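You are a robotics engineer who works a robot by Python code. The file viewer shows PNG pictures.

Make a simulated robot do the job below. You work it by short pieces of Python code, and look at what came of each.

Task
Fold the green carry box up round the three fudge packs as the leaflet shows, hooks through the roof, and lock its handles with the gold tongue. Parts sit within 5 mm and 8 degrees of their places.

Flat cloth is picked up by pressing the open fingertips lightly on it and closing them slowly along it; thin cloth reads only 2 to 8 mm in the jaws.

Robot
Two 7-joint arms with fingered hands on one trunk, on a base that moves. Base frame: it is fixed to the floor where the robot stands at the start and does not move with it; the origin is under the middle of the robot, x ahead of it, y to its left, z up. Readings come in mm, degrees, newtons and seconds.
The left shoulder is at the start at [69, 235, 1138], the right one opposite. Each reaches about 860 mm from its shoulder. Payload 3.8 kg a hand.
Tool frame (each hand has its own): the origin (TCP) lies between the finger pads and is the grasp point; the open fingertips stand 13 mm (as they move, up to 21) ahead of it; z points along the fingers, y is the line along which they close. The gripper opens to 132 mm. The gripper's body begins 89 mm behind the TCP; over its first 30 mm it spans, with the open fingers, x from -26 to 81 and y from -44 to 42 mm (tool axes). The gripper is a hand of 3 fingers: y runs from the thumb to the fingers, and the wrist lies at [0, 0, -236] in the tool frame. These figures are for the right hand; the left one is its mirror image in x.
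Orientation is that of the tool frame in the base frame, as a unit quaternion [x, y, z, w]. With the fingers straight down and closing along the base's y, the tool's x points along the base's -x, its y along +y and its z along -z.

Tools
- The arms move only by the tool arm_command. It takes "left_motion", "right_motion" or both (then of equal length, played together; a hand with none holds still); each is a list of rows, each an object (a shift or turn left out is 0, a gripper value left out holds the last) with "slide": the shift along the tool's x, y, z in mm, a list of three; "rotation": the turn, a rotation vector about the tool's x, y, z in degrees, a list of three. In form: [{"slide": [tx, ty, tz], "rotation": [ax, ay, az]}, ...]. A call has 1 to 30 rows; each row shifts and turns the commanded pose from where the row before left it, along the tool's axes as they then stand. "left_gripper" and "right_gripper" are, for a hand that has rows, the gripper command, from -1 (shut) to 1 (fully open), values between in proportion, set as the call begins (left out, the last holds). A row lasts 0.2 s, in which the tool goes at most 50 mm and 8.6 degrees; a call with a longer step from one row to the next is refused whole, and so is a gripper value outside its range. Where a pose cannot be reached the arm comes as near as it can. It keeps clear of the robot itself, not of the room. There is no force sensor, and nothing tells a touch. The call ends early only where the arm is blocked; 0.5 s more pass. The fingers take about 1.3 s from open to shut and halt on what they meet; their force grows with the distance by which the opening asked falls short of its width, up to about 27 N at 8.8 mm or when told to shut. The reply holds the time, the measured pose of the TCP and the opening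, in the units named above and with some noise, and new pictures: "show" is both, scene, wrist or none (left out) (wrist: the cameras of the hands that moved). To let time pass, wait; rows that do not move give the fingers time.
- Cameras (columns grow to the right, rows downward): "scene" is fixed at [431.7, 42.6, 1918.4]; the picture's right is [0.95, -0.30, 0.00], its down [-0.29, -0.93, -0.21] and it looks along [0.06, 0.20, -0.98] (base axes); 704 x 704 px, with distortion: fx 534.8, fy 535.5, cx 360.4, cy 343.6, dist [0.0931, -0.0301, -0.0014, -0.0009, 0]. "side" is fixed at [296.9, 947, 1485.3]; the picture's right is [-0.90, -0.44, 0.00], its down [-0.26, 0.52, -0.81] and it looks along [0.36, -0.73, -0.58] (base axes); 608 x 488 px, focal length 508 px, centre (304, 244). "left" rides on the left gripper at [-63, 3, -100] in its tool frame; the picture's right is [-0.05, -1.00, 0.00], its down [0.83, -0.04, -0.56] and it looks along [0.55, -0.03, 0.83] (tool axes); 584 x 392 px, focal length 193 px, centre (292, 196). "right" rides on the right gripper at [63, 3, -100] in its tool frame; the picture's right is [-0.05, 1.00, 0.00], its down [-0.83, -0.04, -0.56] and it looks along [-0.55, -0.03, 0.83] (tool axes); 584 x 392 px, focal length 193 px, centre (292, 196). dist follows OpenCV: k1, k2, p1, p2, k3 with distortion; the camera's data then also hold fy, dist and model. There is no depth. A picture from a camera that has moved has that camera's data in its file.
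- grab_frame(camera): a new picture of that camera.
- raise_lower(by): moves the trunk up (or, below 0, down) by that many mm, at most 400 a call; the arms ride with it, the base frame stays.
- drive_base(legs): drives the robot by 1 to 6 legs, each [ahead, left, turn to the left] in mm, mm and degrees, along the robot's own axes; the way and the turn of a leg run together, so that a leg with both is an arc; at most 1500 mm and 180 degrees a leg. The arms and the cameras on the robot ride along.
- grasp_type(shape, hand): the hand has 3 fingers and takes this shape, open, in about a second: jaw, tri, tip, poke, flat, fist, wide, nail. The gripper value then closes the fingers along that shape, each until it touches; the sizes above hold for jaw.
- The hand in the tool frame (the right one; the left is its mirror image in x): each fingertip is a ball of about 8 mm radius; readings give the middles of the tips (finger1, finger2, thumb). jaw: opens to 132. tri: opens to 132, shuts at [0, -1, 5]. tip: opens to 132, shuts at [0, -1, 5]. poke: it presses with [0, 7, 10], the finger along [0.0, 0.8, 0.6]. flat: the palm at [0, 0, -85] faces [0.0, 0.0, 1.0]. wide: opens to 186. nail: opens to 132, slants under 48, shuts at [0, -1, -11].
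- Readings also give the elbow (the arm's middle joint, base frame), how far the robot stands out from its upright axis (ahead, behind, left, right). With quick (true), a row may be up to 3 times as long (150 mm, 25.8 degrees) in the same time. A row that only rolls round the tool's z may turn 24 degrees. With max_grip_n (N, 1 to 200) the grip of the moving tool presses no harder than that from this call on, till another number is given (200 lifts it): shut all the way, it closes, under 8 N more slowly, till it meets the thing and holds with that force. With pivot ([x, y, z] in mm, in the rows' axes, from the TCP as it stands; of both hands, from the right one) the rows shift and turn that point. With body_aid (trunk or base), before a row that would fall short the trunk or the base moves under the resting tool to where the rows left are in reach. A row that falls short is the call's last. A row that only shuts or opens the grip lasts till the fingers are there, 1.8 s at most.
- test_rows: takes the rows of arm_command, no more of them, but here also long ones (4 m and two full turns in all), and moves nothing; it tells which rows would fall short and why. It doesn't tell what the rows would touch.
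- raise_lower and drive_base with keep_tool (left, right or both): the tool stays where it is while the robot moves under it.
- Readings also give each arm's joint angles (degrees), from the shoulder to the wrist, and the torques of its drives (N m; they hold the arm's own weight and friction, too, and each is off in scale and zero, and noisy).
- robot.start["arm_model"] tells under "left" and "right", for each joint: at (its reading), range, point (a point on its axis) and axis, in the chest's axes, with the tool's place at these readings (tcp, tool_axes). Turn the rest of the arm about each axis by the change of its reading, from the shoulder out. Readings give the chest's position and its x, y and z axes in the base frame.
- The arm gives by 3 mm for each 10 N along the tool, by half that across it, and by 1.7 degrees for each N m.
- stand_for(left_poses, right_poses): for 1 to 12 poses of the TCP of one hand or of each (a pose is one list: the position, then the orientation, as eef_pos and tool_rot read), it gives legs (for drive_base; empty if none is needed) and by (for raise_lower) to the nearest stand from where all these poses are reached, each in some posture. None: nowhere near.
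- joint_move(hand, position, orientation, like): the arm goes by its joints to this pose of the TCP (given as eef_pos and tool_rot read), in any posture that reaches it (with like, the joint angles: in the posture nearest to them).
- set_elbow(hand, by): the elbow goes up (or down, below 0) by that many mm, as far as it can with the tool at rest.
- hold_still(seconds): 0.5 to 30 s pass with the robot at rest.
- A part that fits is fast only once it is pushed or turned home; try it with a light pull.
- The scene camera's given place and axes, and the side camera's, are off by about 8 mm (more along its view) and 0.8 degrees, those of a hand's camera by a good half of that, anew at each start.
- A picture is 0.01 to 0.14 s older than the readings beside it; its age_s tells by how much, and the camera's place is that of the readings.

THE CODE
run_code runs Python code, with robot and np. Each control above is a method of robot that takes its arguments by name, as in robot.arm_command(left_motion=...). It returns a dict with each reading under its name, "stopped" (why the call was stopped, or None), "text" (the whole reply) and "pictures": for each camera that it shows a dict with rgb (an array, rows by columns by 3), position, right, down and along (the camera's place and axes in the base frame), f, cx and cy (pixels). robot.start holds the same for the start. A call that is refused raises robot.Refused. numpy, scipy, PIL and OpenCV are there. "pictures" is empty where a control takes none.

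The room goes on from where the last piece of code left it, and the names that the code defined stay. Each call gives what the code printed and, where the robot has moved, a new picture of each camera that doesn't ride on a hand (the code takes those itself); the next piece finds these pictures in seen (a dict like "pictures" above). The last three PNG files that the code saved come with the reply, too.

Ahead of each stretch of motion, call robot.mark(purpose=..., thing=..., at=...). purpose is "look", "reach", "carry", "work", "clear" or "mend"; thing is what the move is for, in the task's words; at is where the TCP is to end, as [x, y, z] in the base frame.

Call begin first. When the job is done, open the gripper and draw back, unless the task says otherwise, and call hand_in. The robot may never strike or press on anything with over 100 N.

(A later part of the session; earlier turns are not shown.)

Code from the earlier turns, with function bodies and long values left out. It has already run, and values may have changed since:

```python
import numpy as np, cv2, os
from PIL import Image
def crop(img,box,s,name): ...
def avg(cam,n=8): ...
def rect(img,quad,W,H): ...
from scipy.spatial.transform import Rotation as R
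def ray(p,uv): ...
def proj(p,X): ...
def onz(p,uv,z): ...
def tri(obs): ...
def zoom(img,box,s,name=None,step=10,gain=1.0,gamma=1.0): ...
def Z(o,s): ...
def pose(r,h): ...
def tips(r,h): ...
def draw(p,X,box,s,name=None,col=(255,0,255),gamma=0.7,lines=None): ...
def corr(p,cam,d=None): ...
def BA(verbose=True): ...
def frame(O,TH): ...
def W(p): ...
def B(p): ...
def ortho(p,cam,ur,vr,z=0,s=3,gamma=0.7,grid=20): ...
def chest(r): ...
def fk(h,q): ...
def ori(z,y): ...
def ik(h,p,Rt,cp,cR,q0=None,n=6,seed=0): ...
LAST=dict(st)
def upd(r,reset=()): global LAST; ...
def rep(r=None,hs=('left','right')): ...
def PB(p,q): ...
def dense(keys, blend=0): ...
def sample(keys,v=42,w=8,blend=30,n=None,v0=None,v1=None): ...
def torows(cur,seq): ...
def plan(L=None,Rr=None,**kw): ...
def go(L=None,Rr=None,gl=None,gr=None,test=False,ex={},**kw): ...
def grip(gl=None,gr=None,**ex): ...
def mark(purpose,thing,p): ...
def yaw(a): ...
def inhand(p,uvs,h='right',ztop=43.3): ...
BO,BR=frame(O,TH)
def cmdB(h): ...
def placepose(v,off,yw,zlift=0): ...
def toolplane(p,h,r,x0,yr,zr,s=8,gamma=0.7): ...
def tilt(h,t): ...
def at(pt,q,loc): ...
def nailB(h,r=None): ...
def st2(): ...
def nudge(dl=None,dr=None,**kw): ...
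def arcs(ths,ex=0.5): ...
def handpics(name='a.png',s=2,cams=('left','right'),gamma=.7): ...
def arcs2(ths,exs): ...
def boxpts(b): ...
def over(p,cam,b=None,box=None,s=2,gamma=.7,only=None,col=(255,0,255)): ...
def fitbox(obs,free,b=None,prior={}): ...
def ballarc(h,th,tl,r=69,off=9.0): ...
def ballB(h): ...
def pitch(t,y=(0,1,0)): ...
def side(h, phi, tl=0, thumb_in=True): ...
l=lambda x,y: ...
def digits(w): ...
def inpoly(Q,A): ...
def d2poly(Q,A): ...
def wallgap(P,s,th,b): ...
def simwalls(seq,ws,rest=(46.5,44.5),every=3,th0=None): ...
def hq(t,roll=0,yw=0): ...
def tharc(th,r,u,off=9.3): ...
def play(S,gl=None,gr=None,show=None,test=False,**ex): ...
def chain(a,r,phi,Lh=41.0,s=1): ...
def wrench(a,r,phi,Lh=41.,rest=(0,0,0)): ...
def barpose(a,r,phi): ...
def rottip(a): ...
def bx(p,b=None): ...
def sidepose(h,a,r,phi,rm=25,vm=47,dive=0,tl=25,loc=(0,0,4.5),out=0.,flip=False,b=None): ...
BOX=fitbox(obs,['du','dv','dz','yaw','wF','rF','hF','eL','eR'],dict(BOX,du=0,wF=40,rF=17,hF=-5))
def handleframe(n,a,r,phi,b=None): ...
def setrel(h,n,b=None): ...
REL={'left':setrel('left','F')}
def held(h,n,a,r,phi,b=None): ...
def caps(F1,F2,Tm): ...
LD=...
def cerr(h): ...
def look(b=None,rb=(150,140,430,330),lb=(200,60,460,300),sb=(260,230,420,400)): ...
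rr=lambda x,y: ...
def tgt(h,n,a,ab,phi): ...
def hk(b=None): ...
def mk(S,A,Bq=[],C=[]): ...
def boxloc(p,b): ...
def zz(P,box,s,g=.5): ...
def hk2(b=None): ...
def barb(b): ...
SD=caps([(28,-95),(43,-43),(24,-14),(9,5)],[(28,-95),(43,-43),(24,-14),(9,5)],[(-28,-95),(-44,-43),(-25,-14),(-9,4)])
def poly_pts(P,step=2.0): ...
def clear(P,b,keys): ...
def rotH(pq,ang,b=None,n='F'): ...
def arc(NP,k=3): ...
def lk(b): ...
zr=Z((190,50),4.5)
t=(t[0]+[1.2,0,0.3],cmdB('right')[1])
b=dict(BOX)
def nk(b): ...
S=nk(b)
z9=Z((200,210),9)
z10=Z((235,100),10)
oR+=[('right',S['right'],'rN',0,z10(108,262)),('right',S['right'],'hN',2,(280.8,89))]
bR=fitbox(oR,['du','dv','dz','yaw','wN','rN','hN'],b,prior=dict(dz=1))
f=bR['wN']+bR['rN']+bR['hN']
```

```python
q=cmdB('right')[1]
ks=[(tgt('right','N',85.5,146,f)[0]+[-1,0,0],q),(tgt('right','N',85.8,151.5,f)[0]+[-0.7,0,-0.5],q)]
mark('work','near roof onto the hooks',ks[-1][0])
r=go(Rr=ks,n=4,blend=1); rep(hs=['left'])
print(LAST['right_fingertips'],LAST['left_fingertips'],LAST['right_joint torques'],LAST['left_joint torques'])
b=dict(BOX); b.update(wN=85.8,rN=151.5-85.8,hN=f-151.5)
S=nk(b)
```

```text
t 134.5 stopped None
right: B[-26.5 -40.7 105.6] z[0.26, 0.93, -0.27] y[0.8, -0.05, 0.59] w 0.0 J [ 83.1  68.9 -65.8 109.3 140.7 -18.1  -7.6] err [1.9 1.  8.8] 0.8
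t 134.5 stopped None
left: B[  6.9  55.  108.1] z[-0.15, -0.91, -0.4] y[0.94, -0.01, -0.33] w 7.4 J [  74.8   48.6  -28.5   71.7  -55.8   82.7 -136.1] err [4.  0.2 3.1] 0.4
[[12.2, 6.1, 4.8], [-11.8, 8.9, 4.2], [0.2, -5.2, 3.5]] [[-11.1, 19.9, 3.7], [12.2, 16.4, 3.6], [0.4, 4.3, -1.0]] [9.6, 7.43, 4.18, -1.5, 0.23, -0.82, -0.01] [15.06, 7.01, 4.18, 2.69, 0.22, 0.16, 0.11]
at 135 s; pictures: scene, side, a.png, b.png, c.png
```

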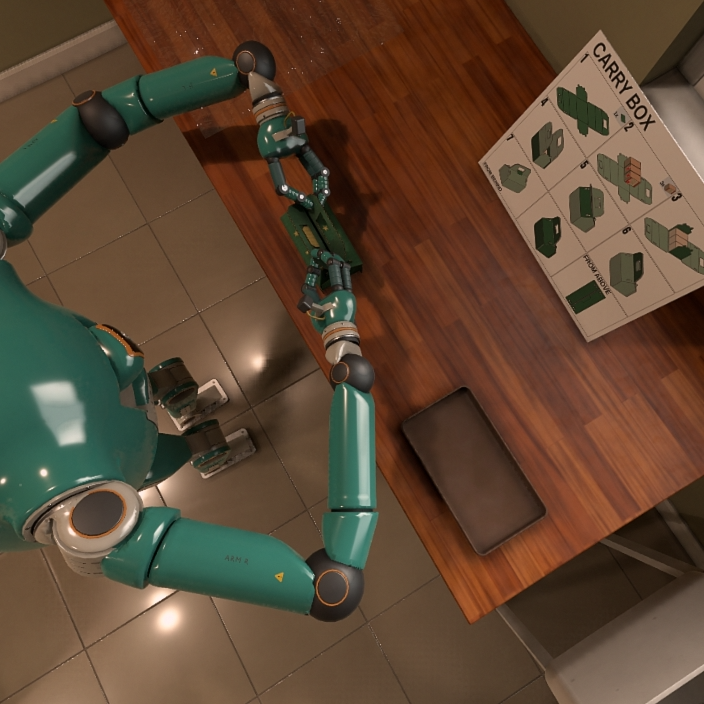

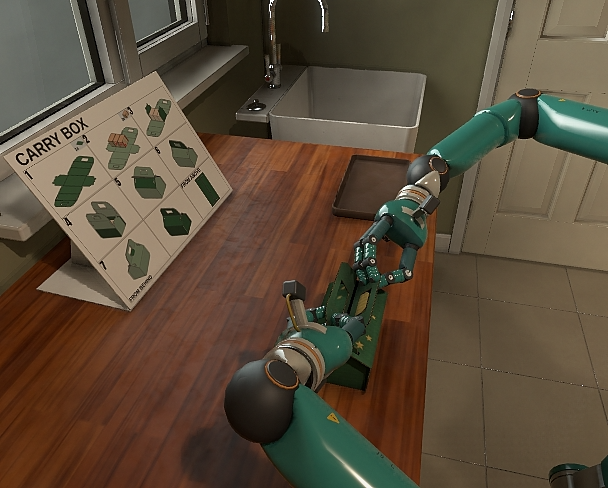

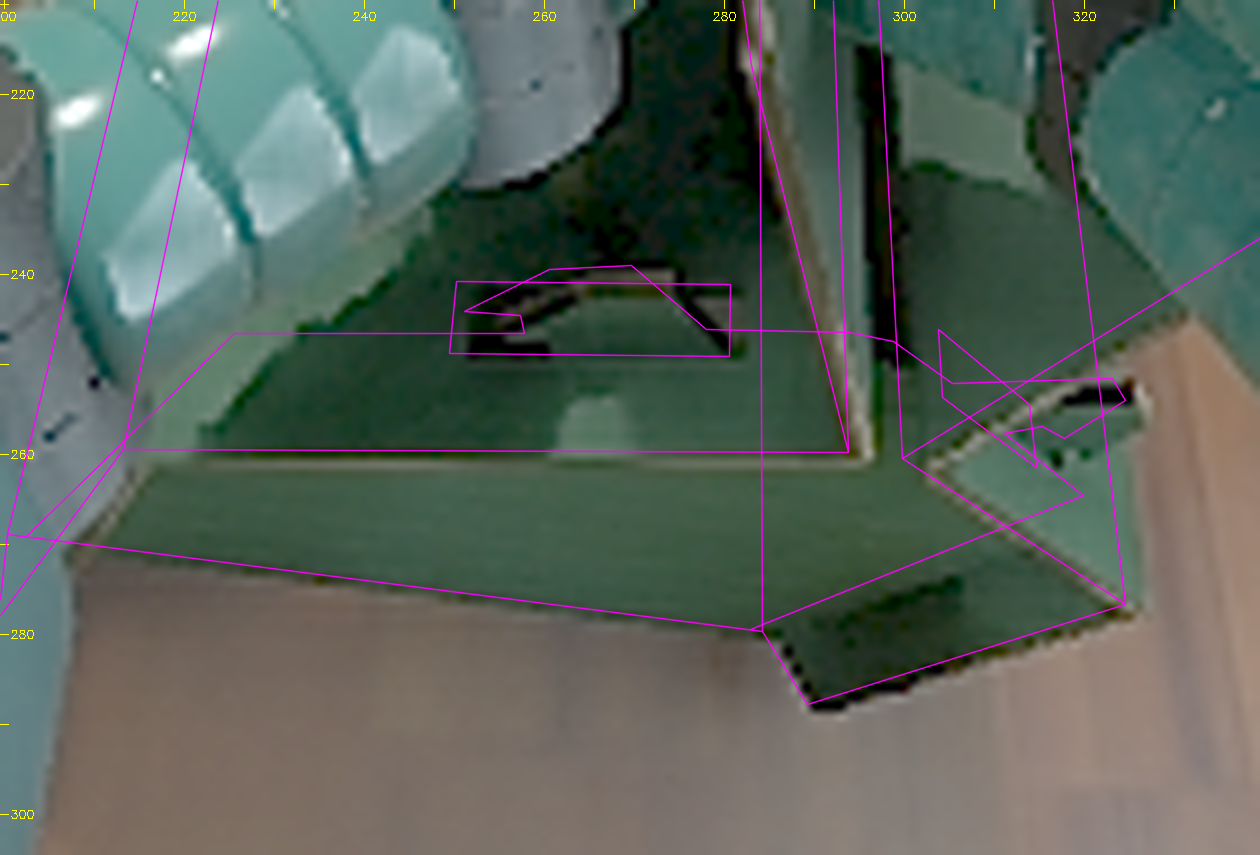

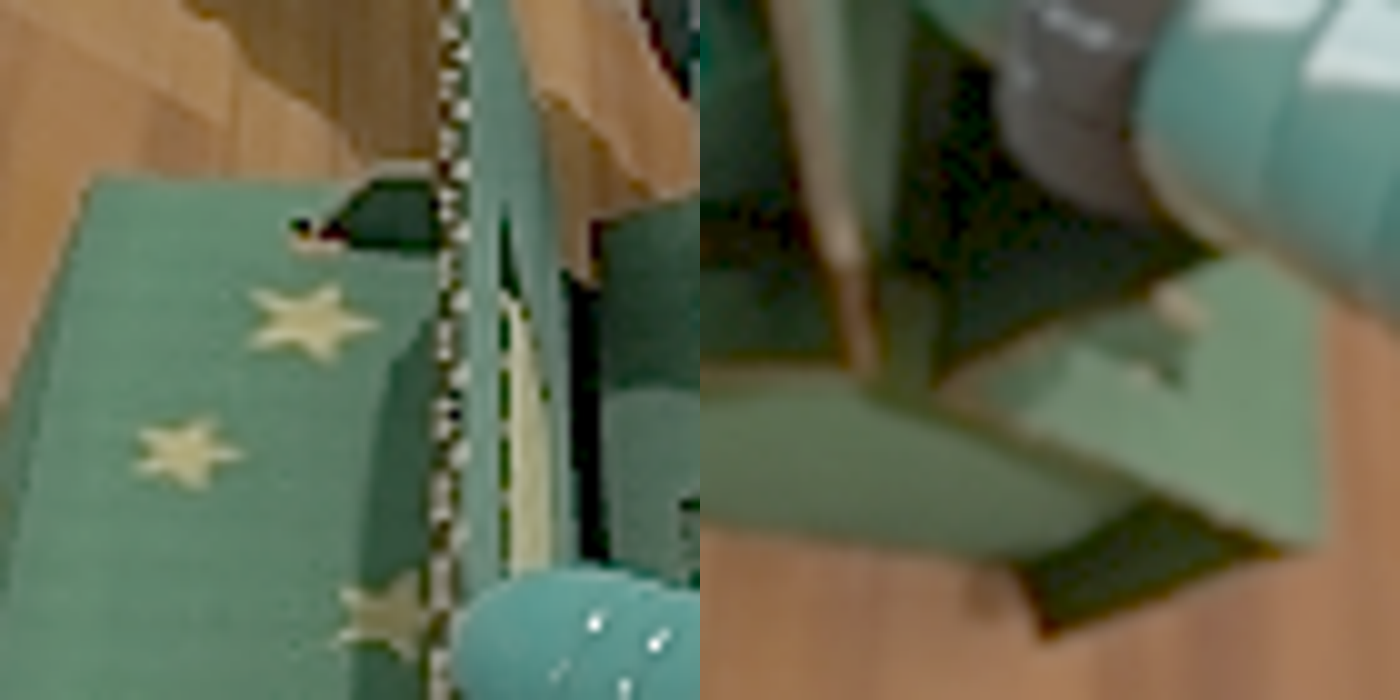

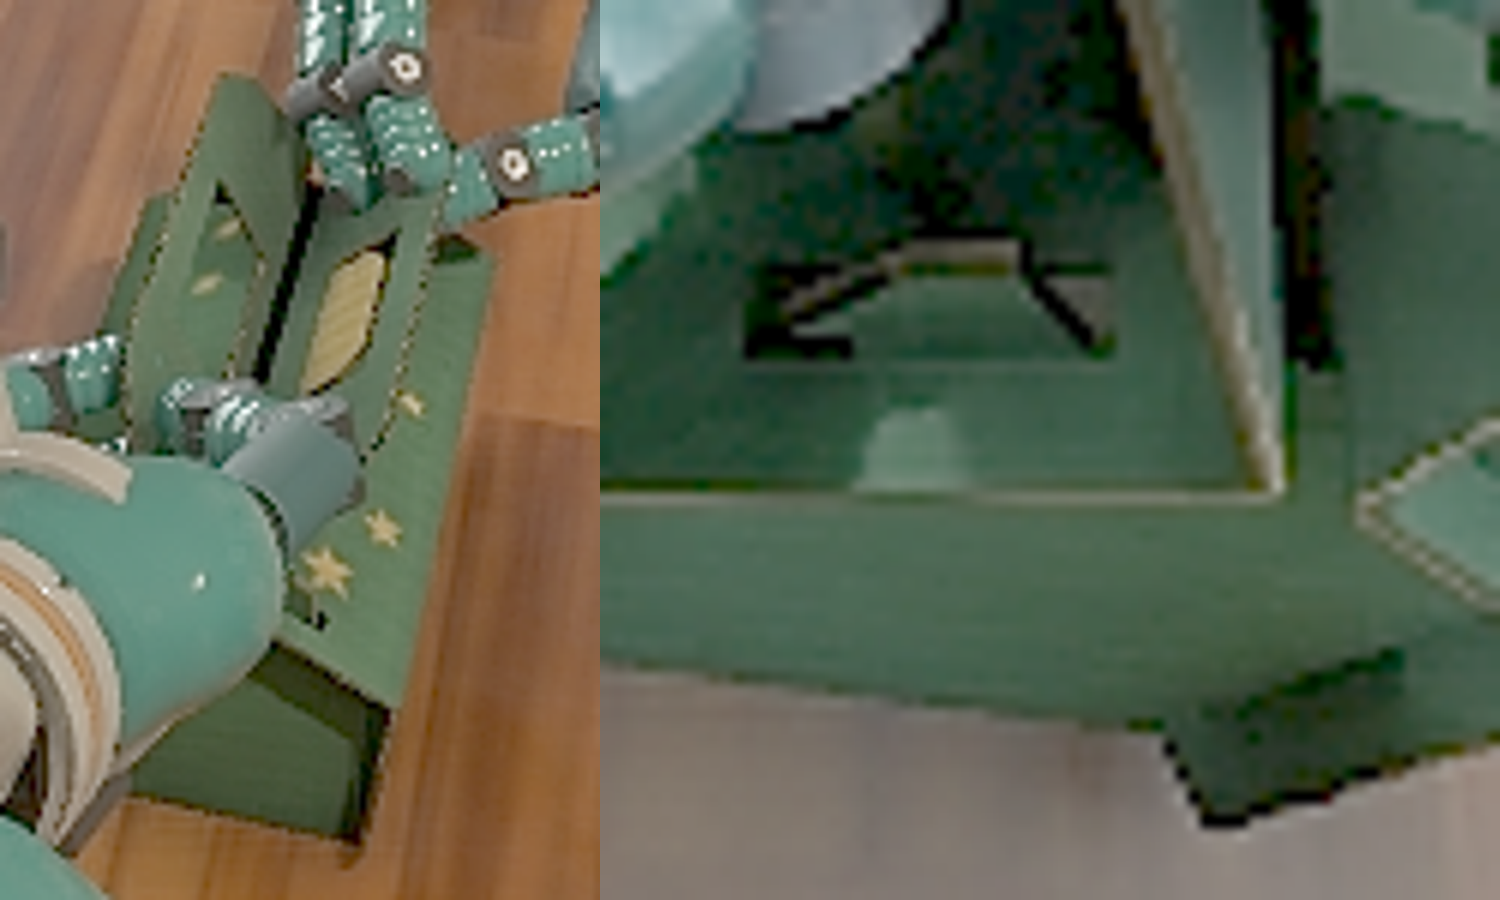

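```python
oR=[('right',S['right'],k,i,z9(*uv)) for k,i,uv in [('rN',3,(150,462)),('rN',2,(868,460)),('sNR',0,(470,285)),('sNR',1,(745,287)),('sNR',2,(745,358)),('sNR',3,(466,358)),('rF',2,(925,472)),('rF',3,(1140,612)),('wF',4,(815,712)),('wF',5,(770,632)),('eR',11,(672,272)),('eR',12,(582,274)),('eR',13,(492,330))]]
oR+=[('right',S['right'],'rN',0,z10(98,178)),('right',S['right'],'hN',2,(280.8,89))]
bR=fitbox(oR,['du','dv','dz','yaw','wN','rN','hN'],b,prior=dict(dz=1)); print(bR['wN']+bR['rN'],bR['wN']+bR['rN']+bR['hN'])
print(barb(dict(wF=bR['wN'],rF=bR['rN'])),chain(bR['wN'],bR['rN'],50)[2],chain(88.3,62.3,50)[2])
```

```text
{'du': 4.8, 'dv': 2.1, 'dz': -2.9, 'yaw': -2.4, 'wN': 85.0, 'rN': 65.5, 'hN': -105.2} res [-0.6 -0.5 -0.3 -0.4  0.4  0.3  0.1  0.3  0.1  0.3  0.1  0.2  0.1 -0.5  0.3 -0.2  1.  -0.4  0.9  0.4 -1.4  0.5 -0.4  0.8  0.2 -0.9  0.3 -0.1 -0.  -0.2 -0.4]
150.5370723357647 45.359003033149406
('s', np.float64(23.0), 'above', np.float64(0.9)) [ 4.4 84.7] [ 0.9 84.8]
at 135 s; pictures: none, as the robot has not moved
```

```python
BOX.update(bR)
p,q=cmdB('right'); ex_=R.from_euler('z',BOX['yaw'],degrees=True).apply([1,0,0])
ks=[(p+1.2*ex_+[0,0,-1.5],q),(p+7.5*ex_+[0,0,-0.3],q)]
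mark('work','near roof locked under the barbs',ks[-1][0])
r=go(Rr=ks,n=5,blend=0.5); rep(hs=['left'])
print(LAST['right_fingertips'],LAST['left_fingertips'],LAST['right_joint torques'],LAST['left_joint torques'])
b=dict(BOX); b.update(wN=88.3,rN=62.3,hN=52-150.6)
S=nk(b)
```

```text
t 135.7 stopped None
right: B[-21.8 -41.9 105.7] z[0.26, 0.93, -0.27] y[0.81, -0.05, 0.59] w 0.0 J [ 82.9  68.2 -65.3 108.  140.9 -19.1  -7.6] err [-0.9  0.1  9.2] 0.6
t 135.7 stopped None
left: B[  6.8  55.5 108.9] z[-0.15, -0.91, -0.4] y[0.94, -0.01, -0.33] w 7.4 J [  74.8   48.6  -28.5   71.6  -55.8   82.7 -136.1] err [3.8 0.7 3.9] 0.4
[[12.2, 6.1, 4.8], [-12.6, 8.1, 5.1], [0.2, -5.2, 3.5]] [[-11.1, 19.9, 3.7], [12.2, 16.4, 3.6], [0.4, 4.3, -1.0]] [11.04, 6.66, 4.38, -2.29, -0.2, 0.2, 0.0] [15.43, 6.66, 4.15, 2.96, 0.27, 0.24, 0.11]
at 136 s; pictures: scene, side, a.png, b.png, c.png
```

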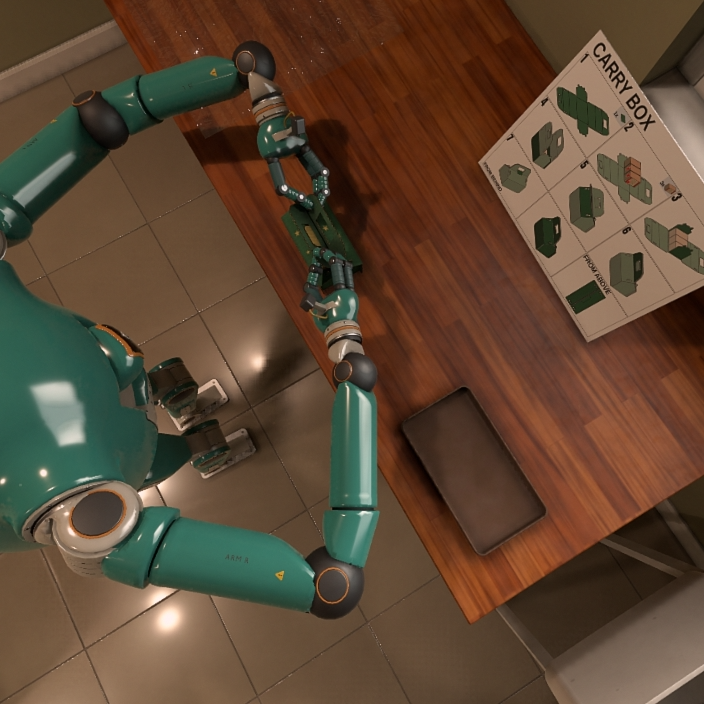

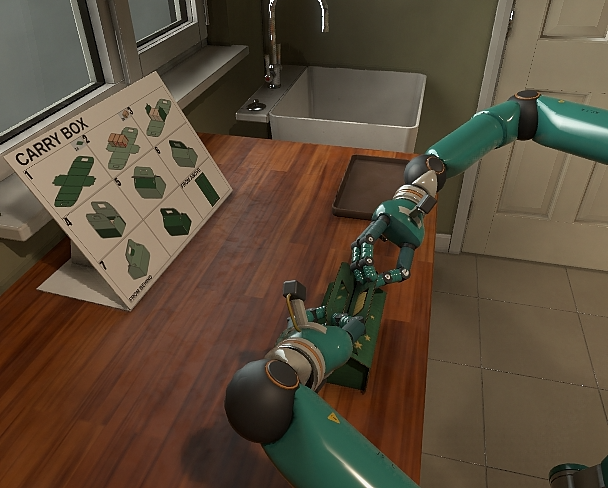

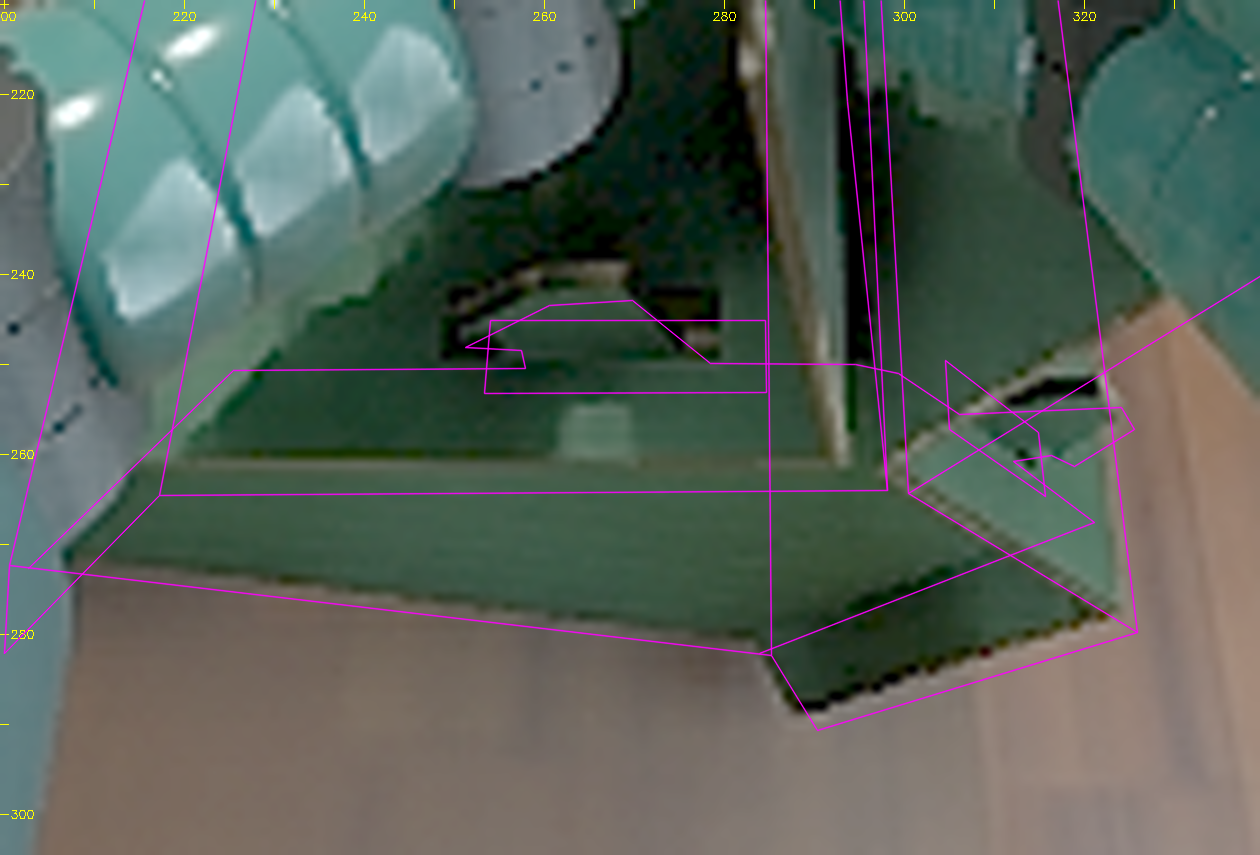

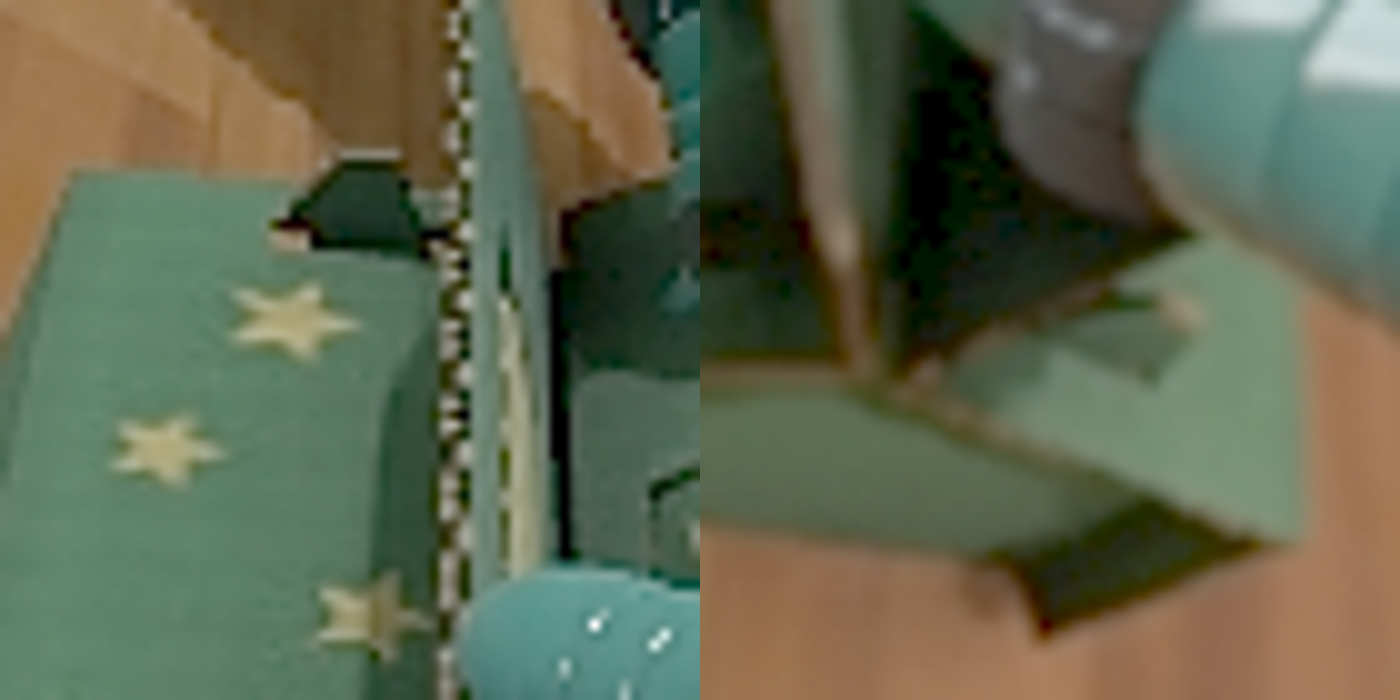

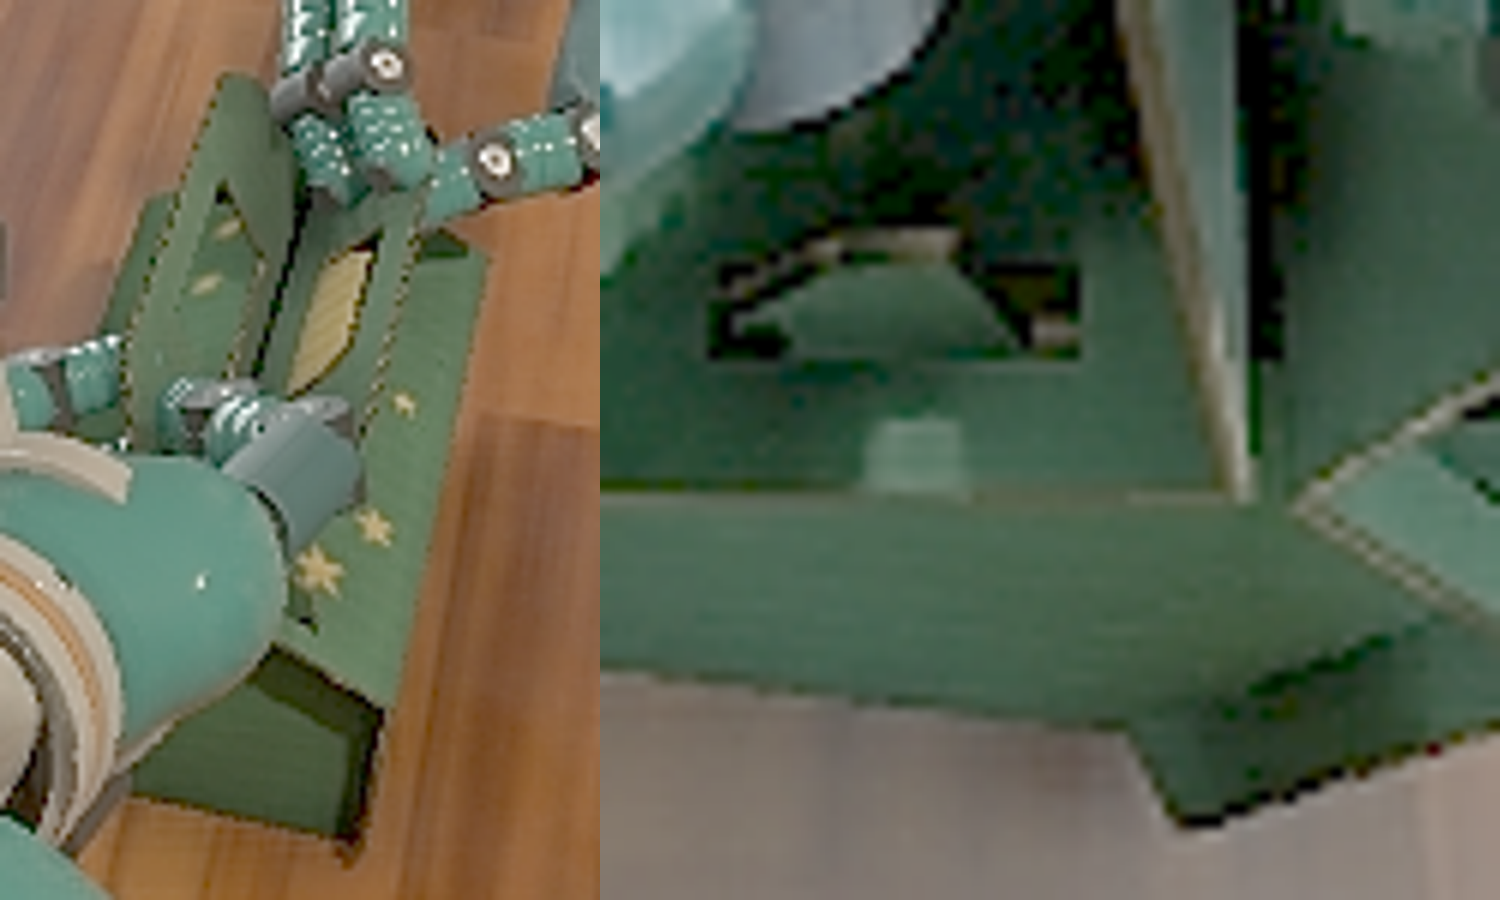

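```python
oR=[('right',S['right'],k,i,z9(*uv)) for k,i,uv in [('rN',3,(130,462)),('rN',2,(845,462)),('sNR',0,(442,288)),('sNR',1,(722,288)),('sNR',2,(722,358)),('sNR',3,(440,358)),('rF',2,(882,465)),('rF',3,(1115,612)),('wF',4,(795,715)),('wF',5,(757,640)),('eR',11,(627,263)),('eR',12,(535,267)),('eR',13,(455,322))]]
oR+=[('right',S['right'],'rN',0,z10(77,172)),('right',S['right'],'hN',2,(281.3,89))]
bR=fitbox(oR,['du','dv','dz','yaw','wN','rN','hN'],b,prior=dict(dz=1)); print(bR['wN']+bR['rN'],bR['wN']+bR['rN']+bR['hN'])
print(barb(dict(wF=bR['wN'],rF=bR['rN'])),chain(bR['wN'],bR['rN'],50)[2],chain(88.3,62.3,50)[2])
S2=avg('right',12)
Image.fromarray(np.hstack([zz(S2,(242,230,286,256),20,.4)])).save('a.png')
Image.fromarray(np.hstack([zz(S2,(252,108,286,132),20,.55)])).save('b.png')
```

```text
{'du': 3.9, 'dv': 4.4, 'dz': -3.4, 'yaw': -2.5, 'wN': 86.3, 'rN': 65.6, 'hN': -103.4} res [-1.6 -0.6 -0.4 -0.3  0.8  0.   0.1  0.4  0.   0.5  0.2  0.3  0.8 -0.3  0.6 -0.3  1.2 -0.5  0.4 -0.4 -1.3  0.7 -0.3  0.8 -0.6 -0.6  0.8  0.3 -0.1 -0.4 -0.6]
151.88780554272734 48.46915731835168
('s', np.float64(21.8), 'above', np.float64(2.0)) [ 2.5 83.7] [ 0.9 84.8]
at 136 s; pictures: a.png, b.png
```

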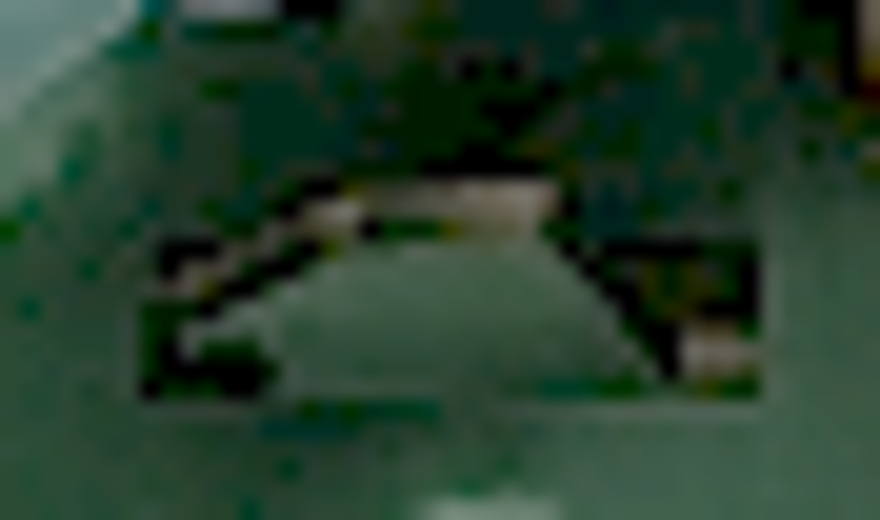

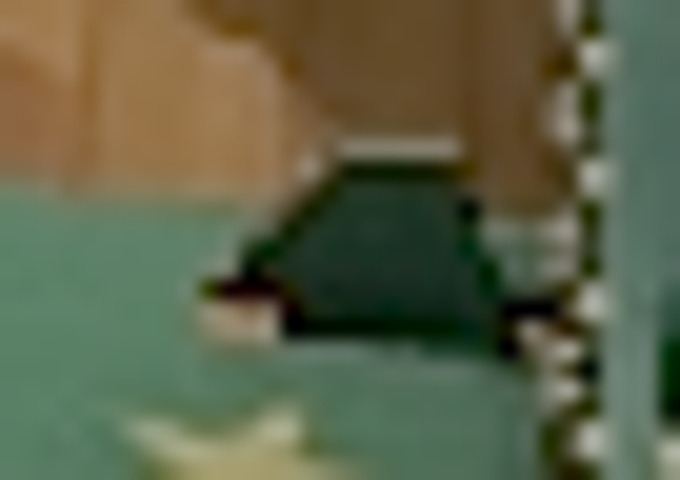

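```python
BOX.update(bR)
r=nudge(dr=4*ex_+[0,0,1.5],n=3); rep(hs=['left'])
print(LAST['right_fingertips'],LAST['left_fingertips'],LAST['right_joint torques'],LAST['left_joint torques'])
b=dict(BOX); b.update(wN=88.3,rN=62.3,hN=54-150.6)
def nk(b):
    S={c:avg(c,10 if c=='right' else 5) for c in ('right','left','side')}
    Image.fromarray(over(S['right'],'right',b,box=(200,210,340,305),s=9,gamma=.45)).save('a.png')
    Image.fromarray(np.hstack([zz(S['right'],(235,100,305,170),10,.5),zz(S['left'],(255,205,325,275),10,.45)])).save('b.png')
    Image.fromarray(np.hstack([zz(S['side'],(305,250,405,400),6,.5),zz(S['right'],(240,220,315,295),12,.4)])).save('c.png')
    return S
S=nk(b)
```

```text
t 136.7 stopped None
right: B[-19.  -42.3 106.4] z[0.25, 0.93, -0.27] y[0.81, -0.05, 0.59] w 0.0 J [ 83.1  67.9 -65.  107.2 141.1 -19.9  -7.5] err [-2.1 -0.1  8.4] 0.5
t 136.7 stopped None
left: B[  6.7  55.5 108.9] z[-0.15, -0.91, -0.39] y[0.94, -0.01, -0.33] w 7.4 J [  74.8   48.6  -28.5   71.6  -55.8   82.7 -136.1] err [3.7 0.8 3.9] 0.5
[[12.1, 6.7, 4.9], [-12.4, 7.2, 3.6], [0.2, -5.2, 3.5]] [[-11.1, 19.9, 3.7], [12.2, 16.4, 3.6], [0.4, 4.3, -1.0]] [11.0, 6.65, 4.91, -3.39, -0.15, 0.35, -0.08] [15.43, 6.94, 4.24, 2.84, 0.42, 0.32, 0.1]
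at 137 s; pictures: scene, side, a.png, b.png, c.png
```

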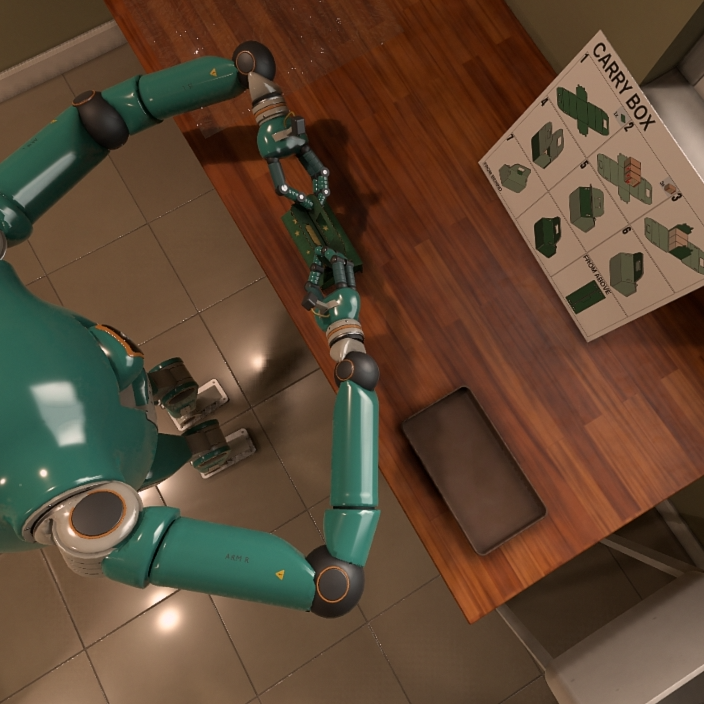

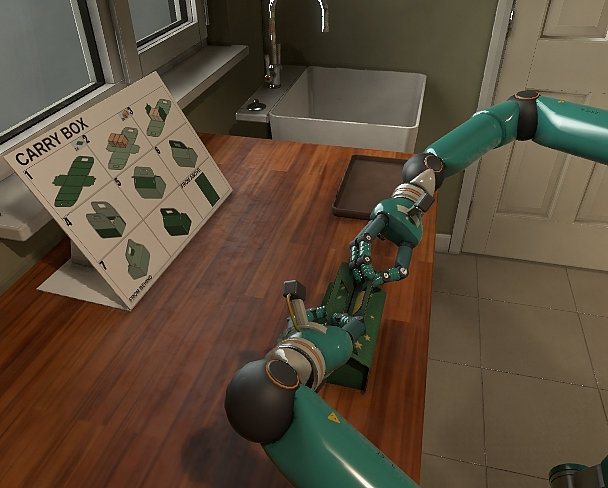

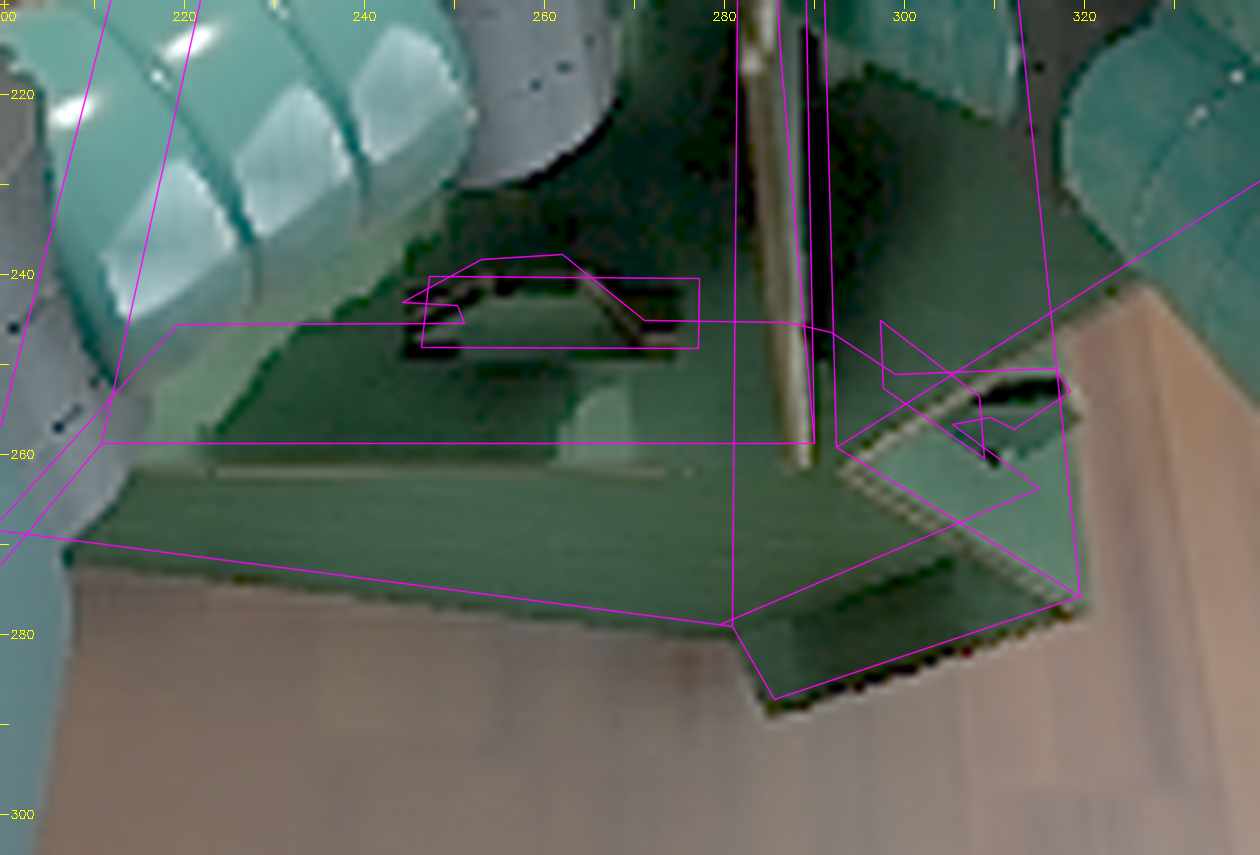

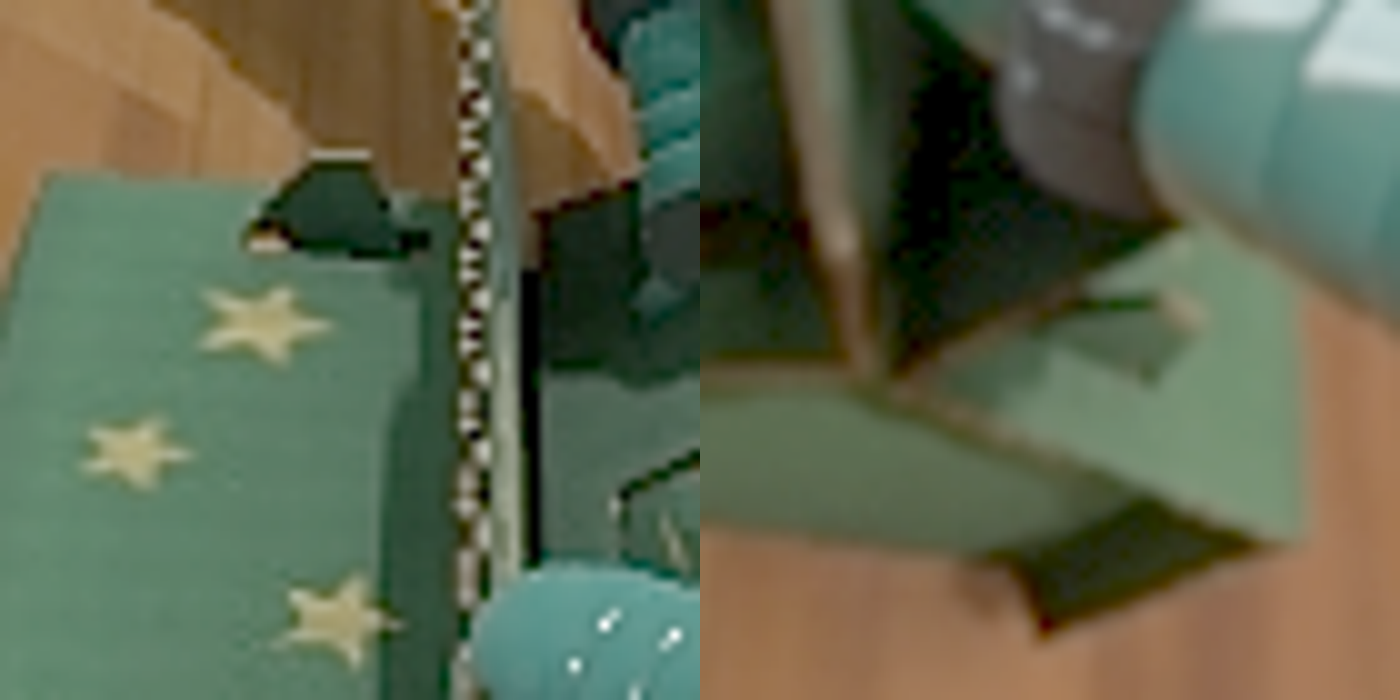

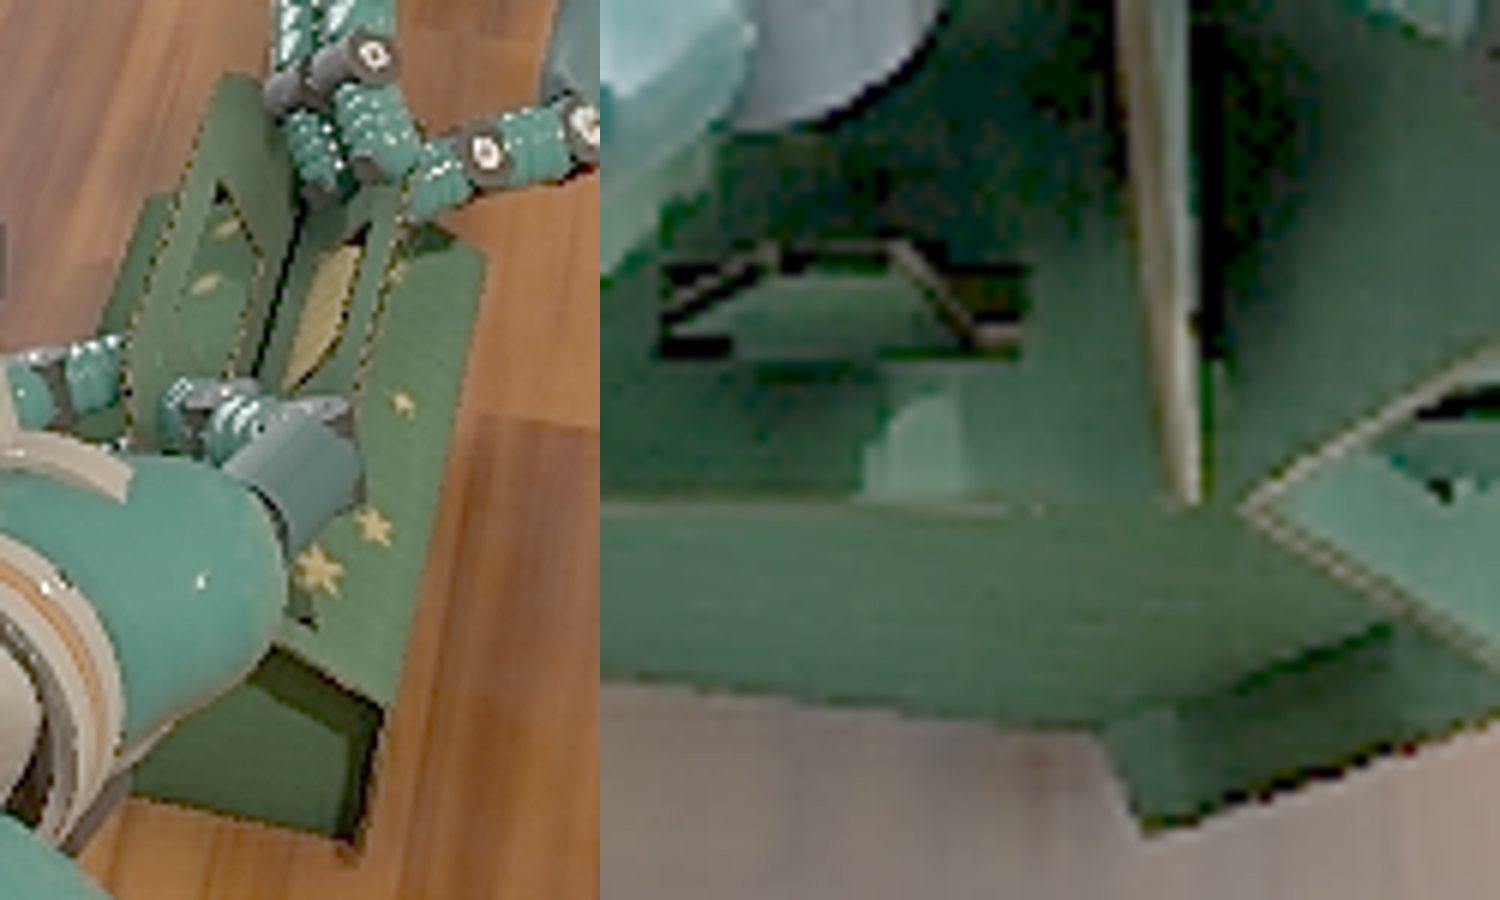

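```python
r=nudge(dr=3.5*ex_+[0,0,2.7],n=3); rep(hs=['left'])
print(LAST['right_fingertips'],LAST['left_fingertips'],LAST['right_joint torques'],LAST['left_joint torques'])
b.update(hN=59-150.6)
S=nk(b)
```

```text
t 137.7 stopped None
right: B[-15.8 -41.7 108.7] z[0.25, 0.93, -0.27] y[0.81, -0.05, 0.59] w 0.0 J [ 83.4  67.6 -64.8 106.3 141.2 -20.6  -7.2] err [-2.4  0.6  8. ] 0.5
t 137.7 stopped None
left: B[  7.   55.5 108.9] z[-0.15, -0.91, -0.39] y[0.94, -0.01, -0.33] w 7.4 J [  74.8   48.7  -28.5   71.7  -55.8   82.7 -136.1] err [4.  0.7 3.9] 0.5
[[12.1, 6.7, 4.9], [-12.1, 5.8, 3.4], [0.2, -5.2, 3.5]] [[-11.1, 19.9, 3.7], [12.2, 16.4, 3.6], [0.4, 4.3, -1.0]] [12.08, 5.86, 5.95, -2.64, -0.03, 0.54, -0.16] [15.28, 6.96, 4.1, 3.1, 0.38, 0.27, 0.13]
at 138 s; pictures: scene, side, a.png, b.png, c.png
```

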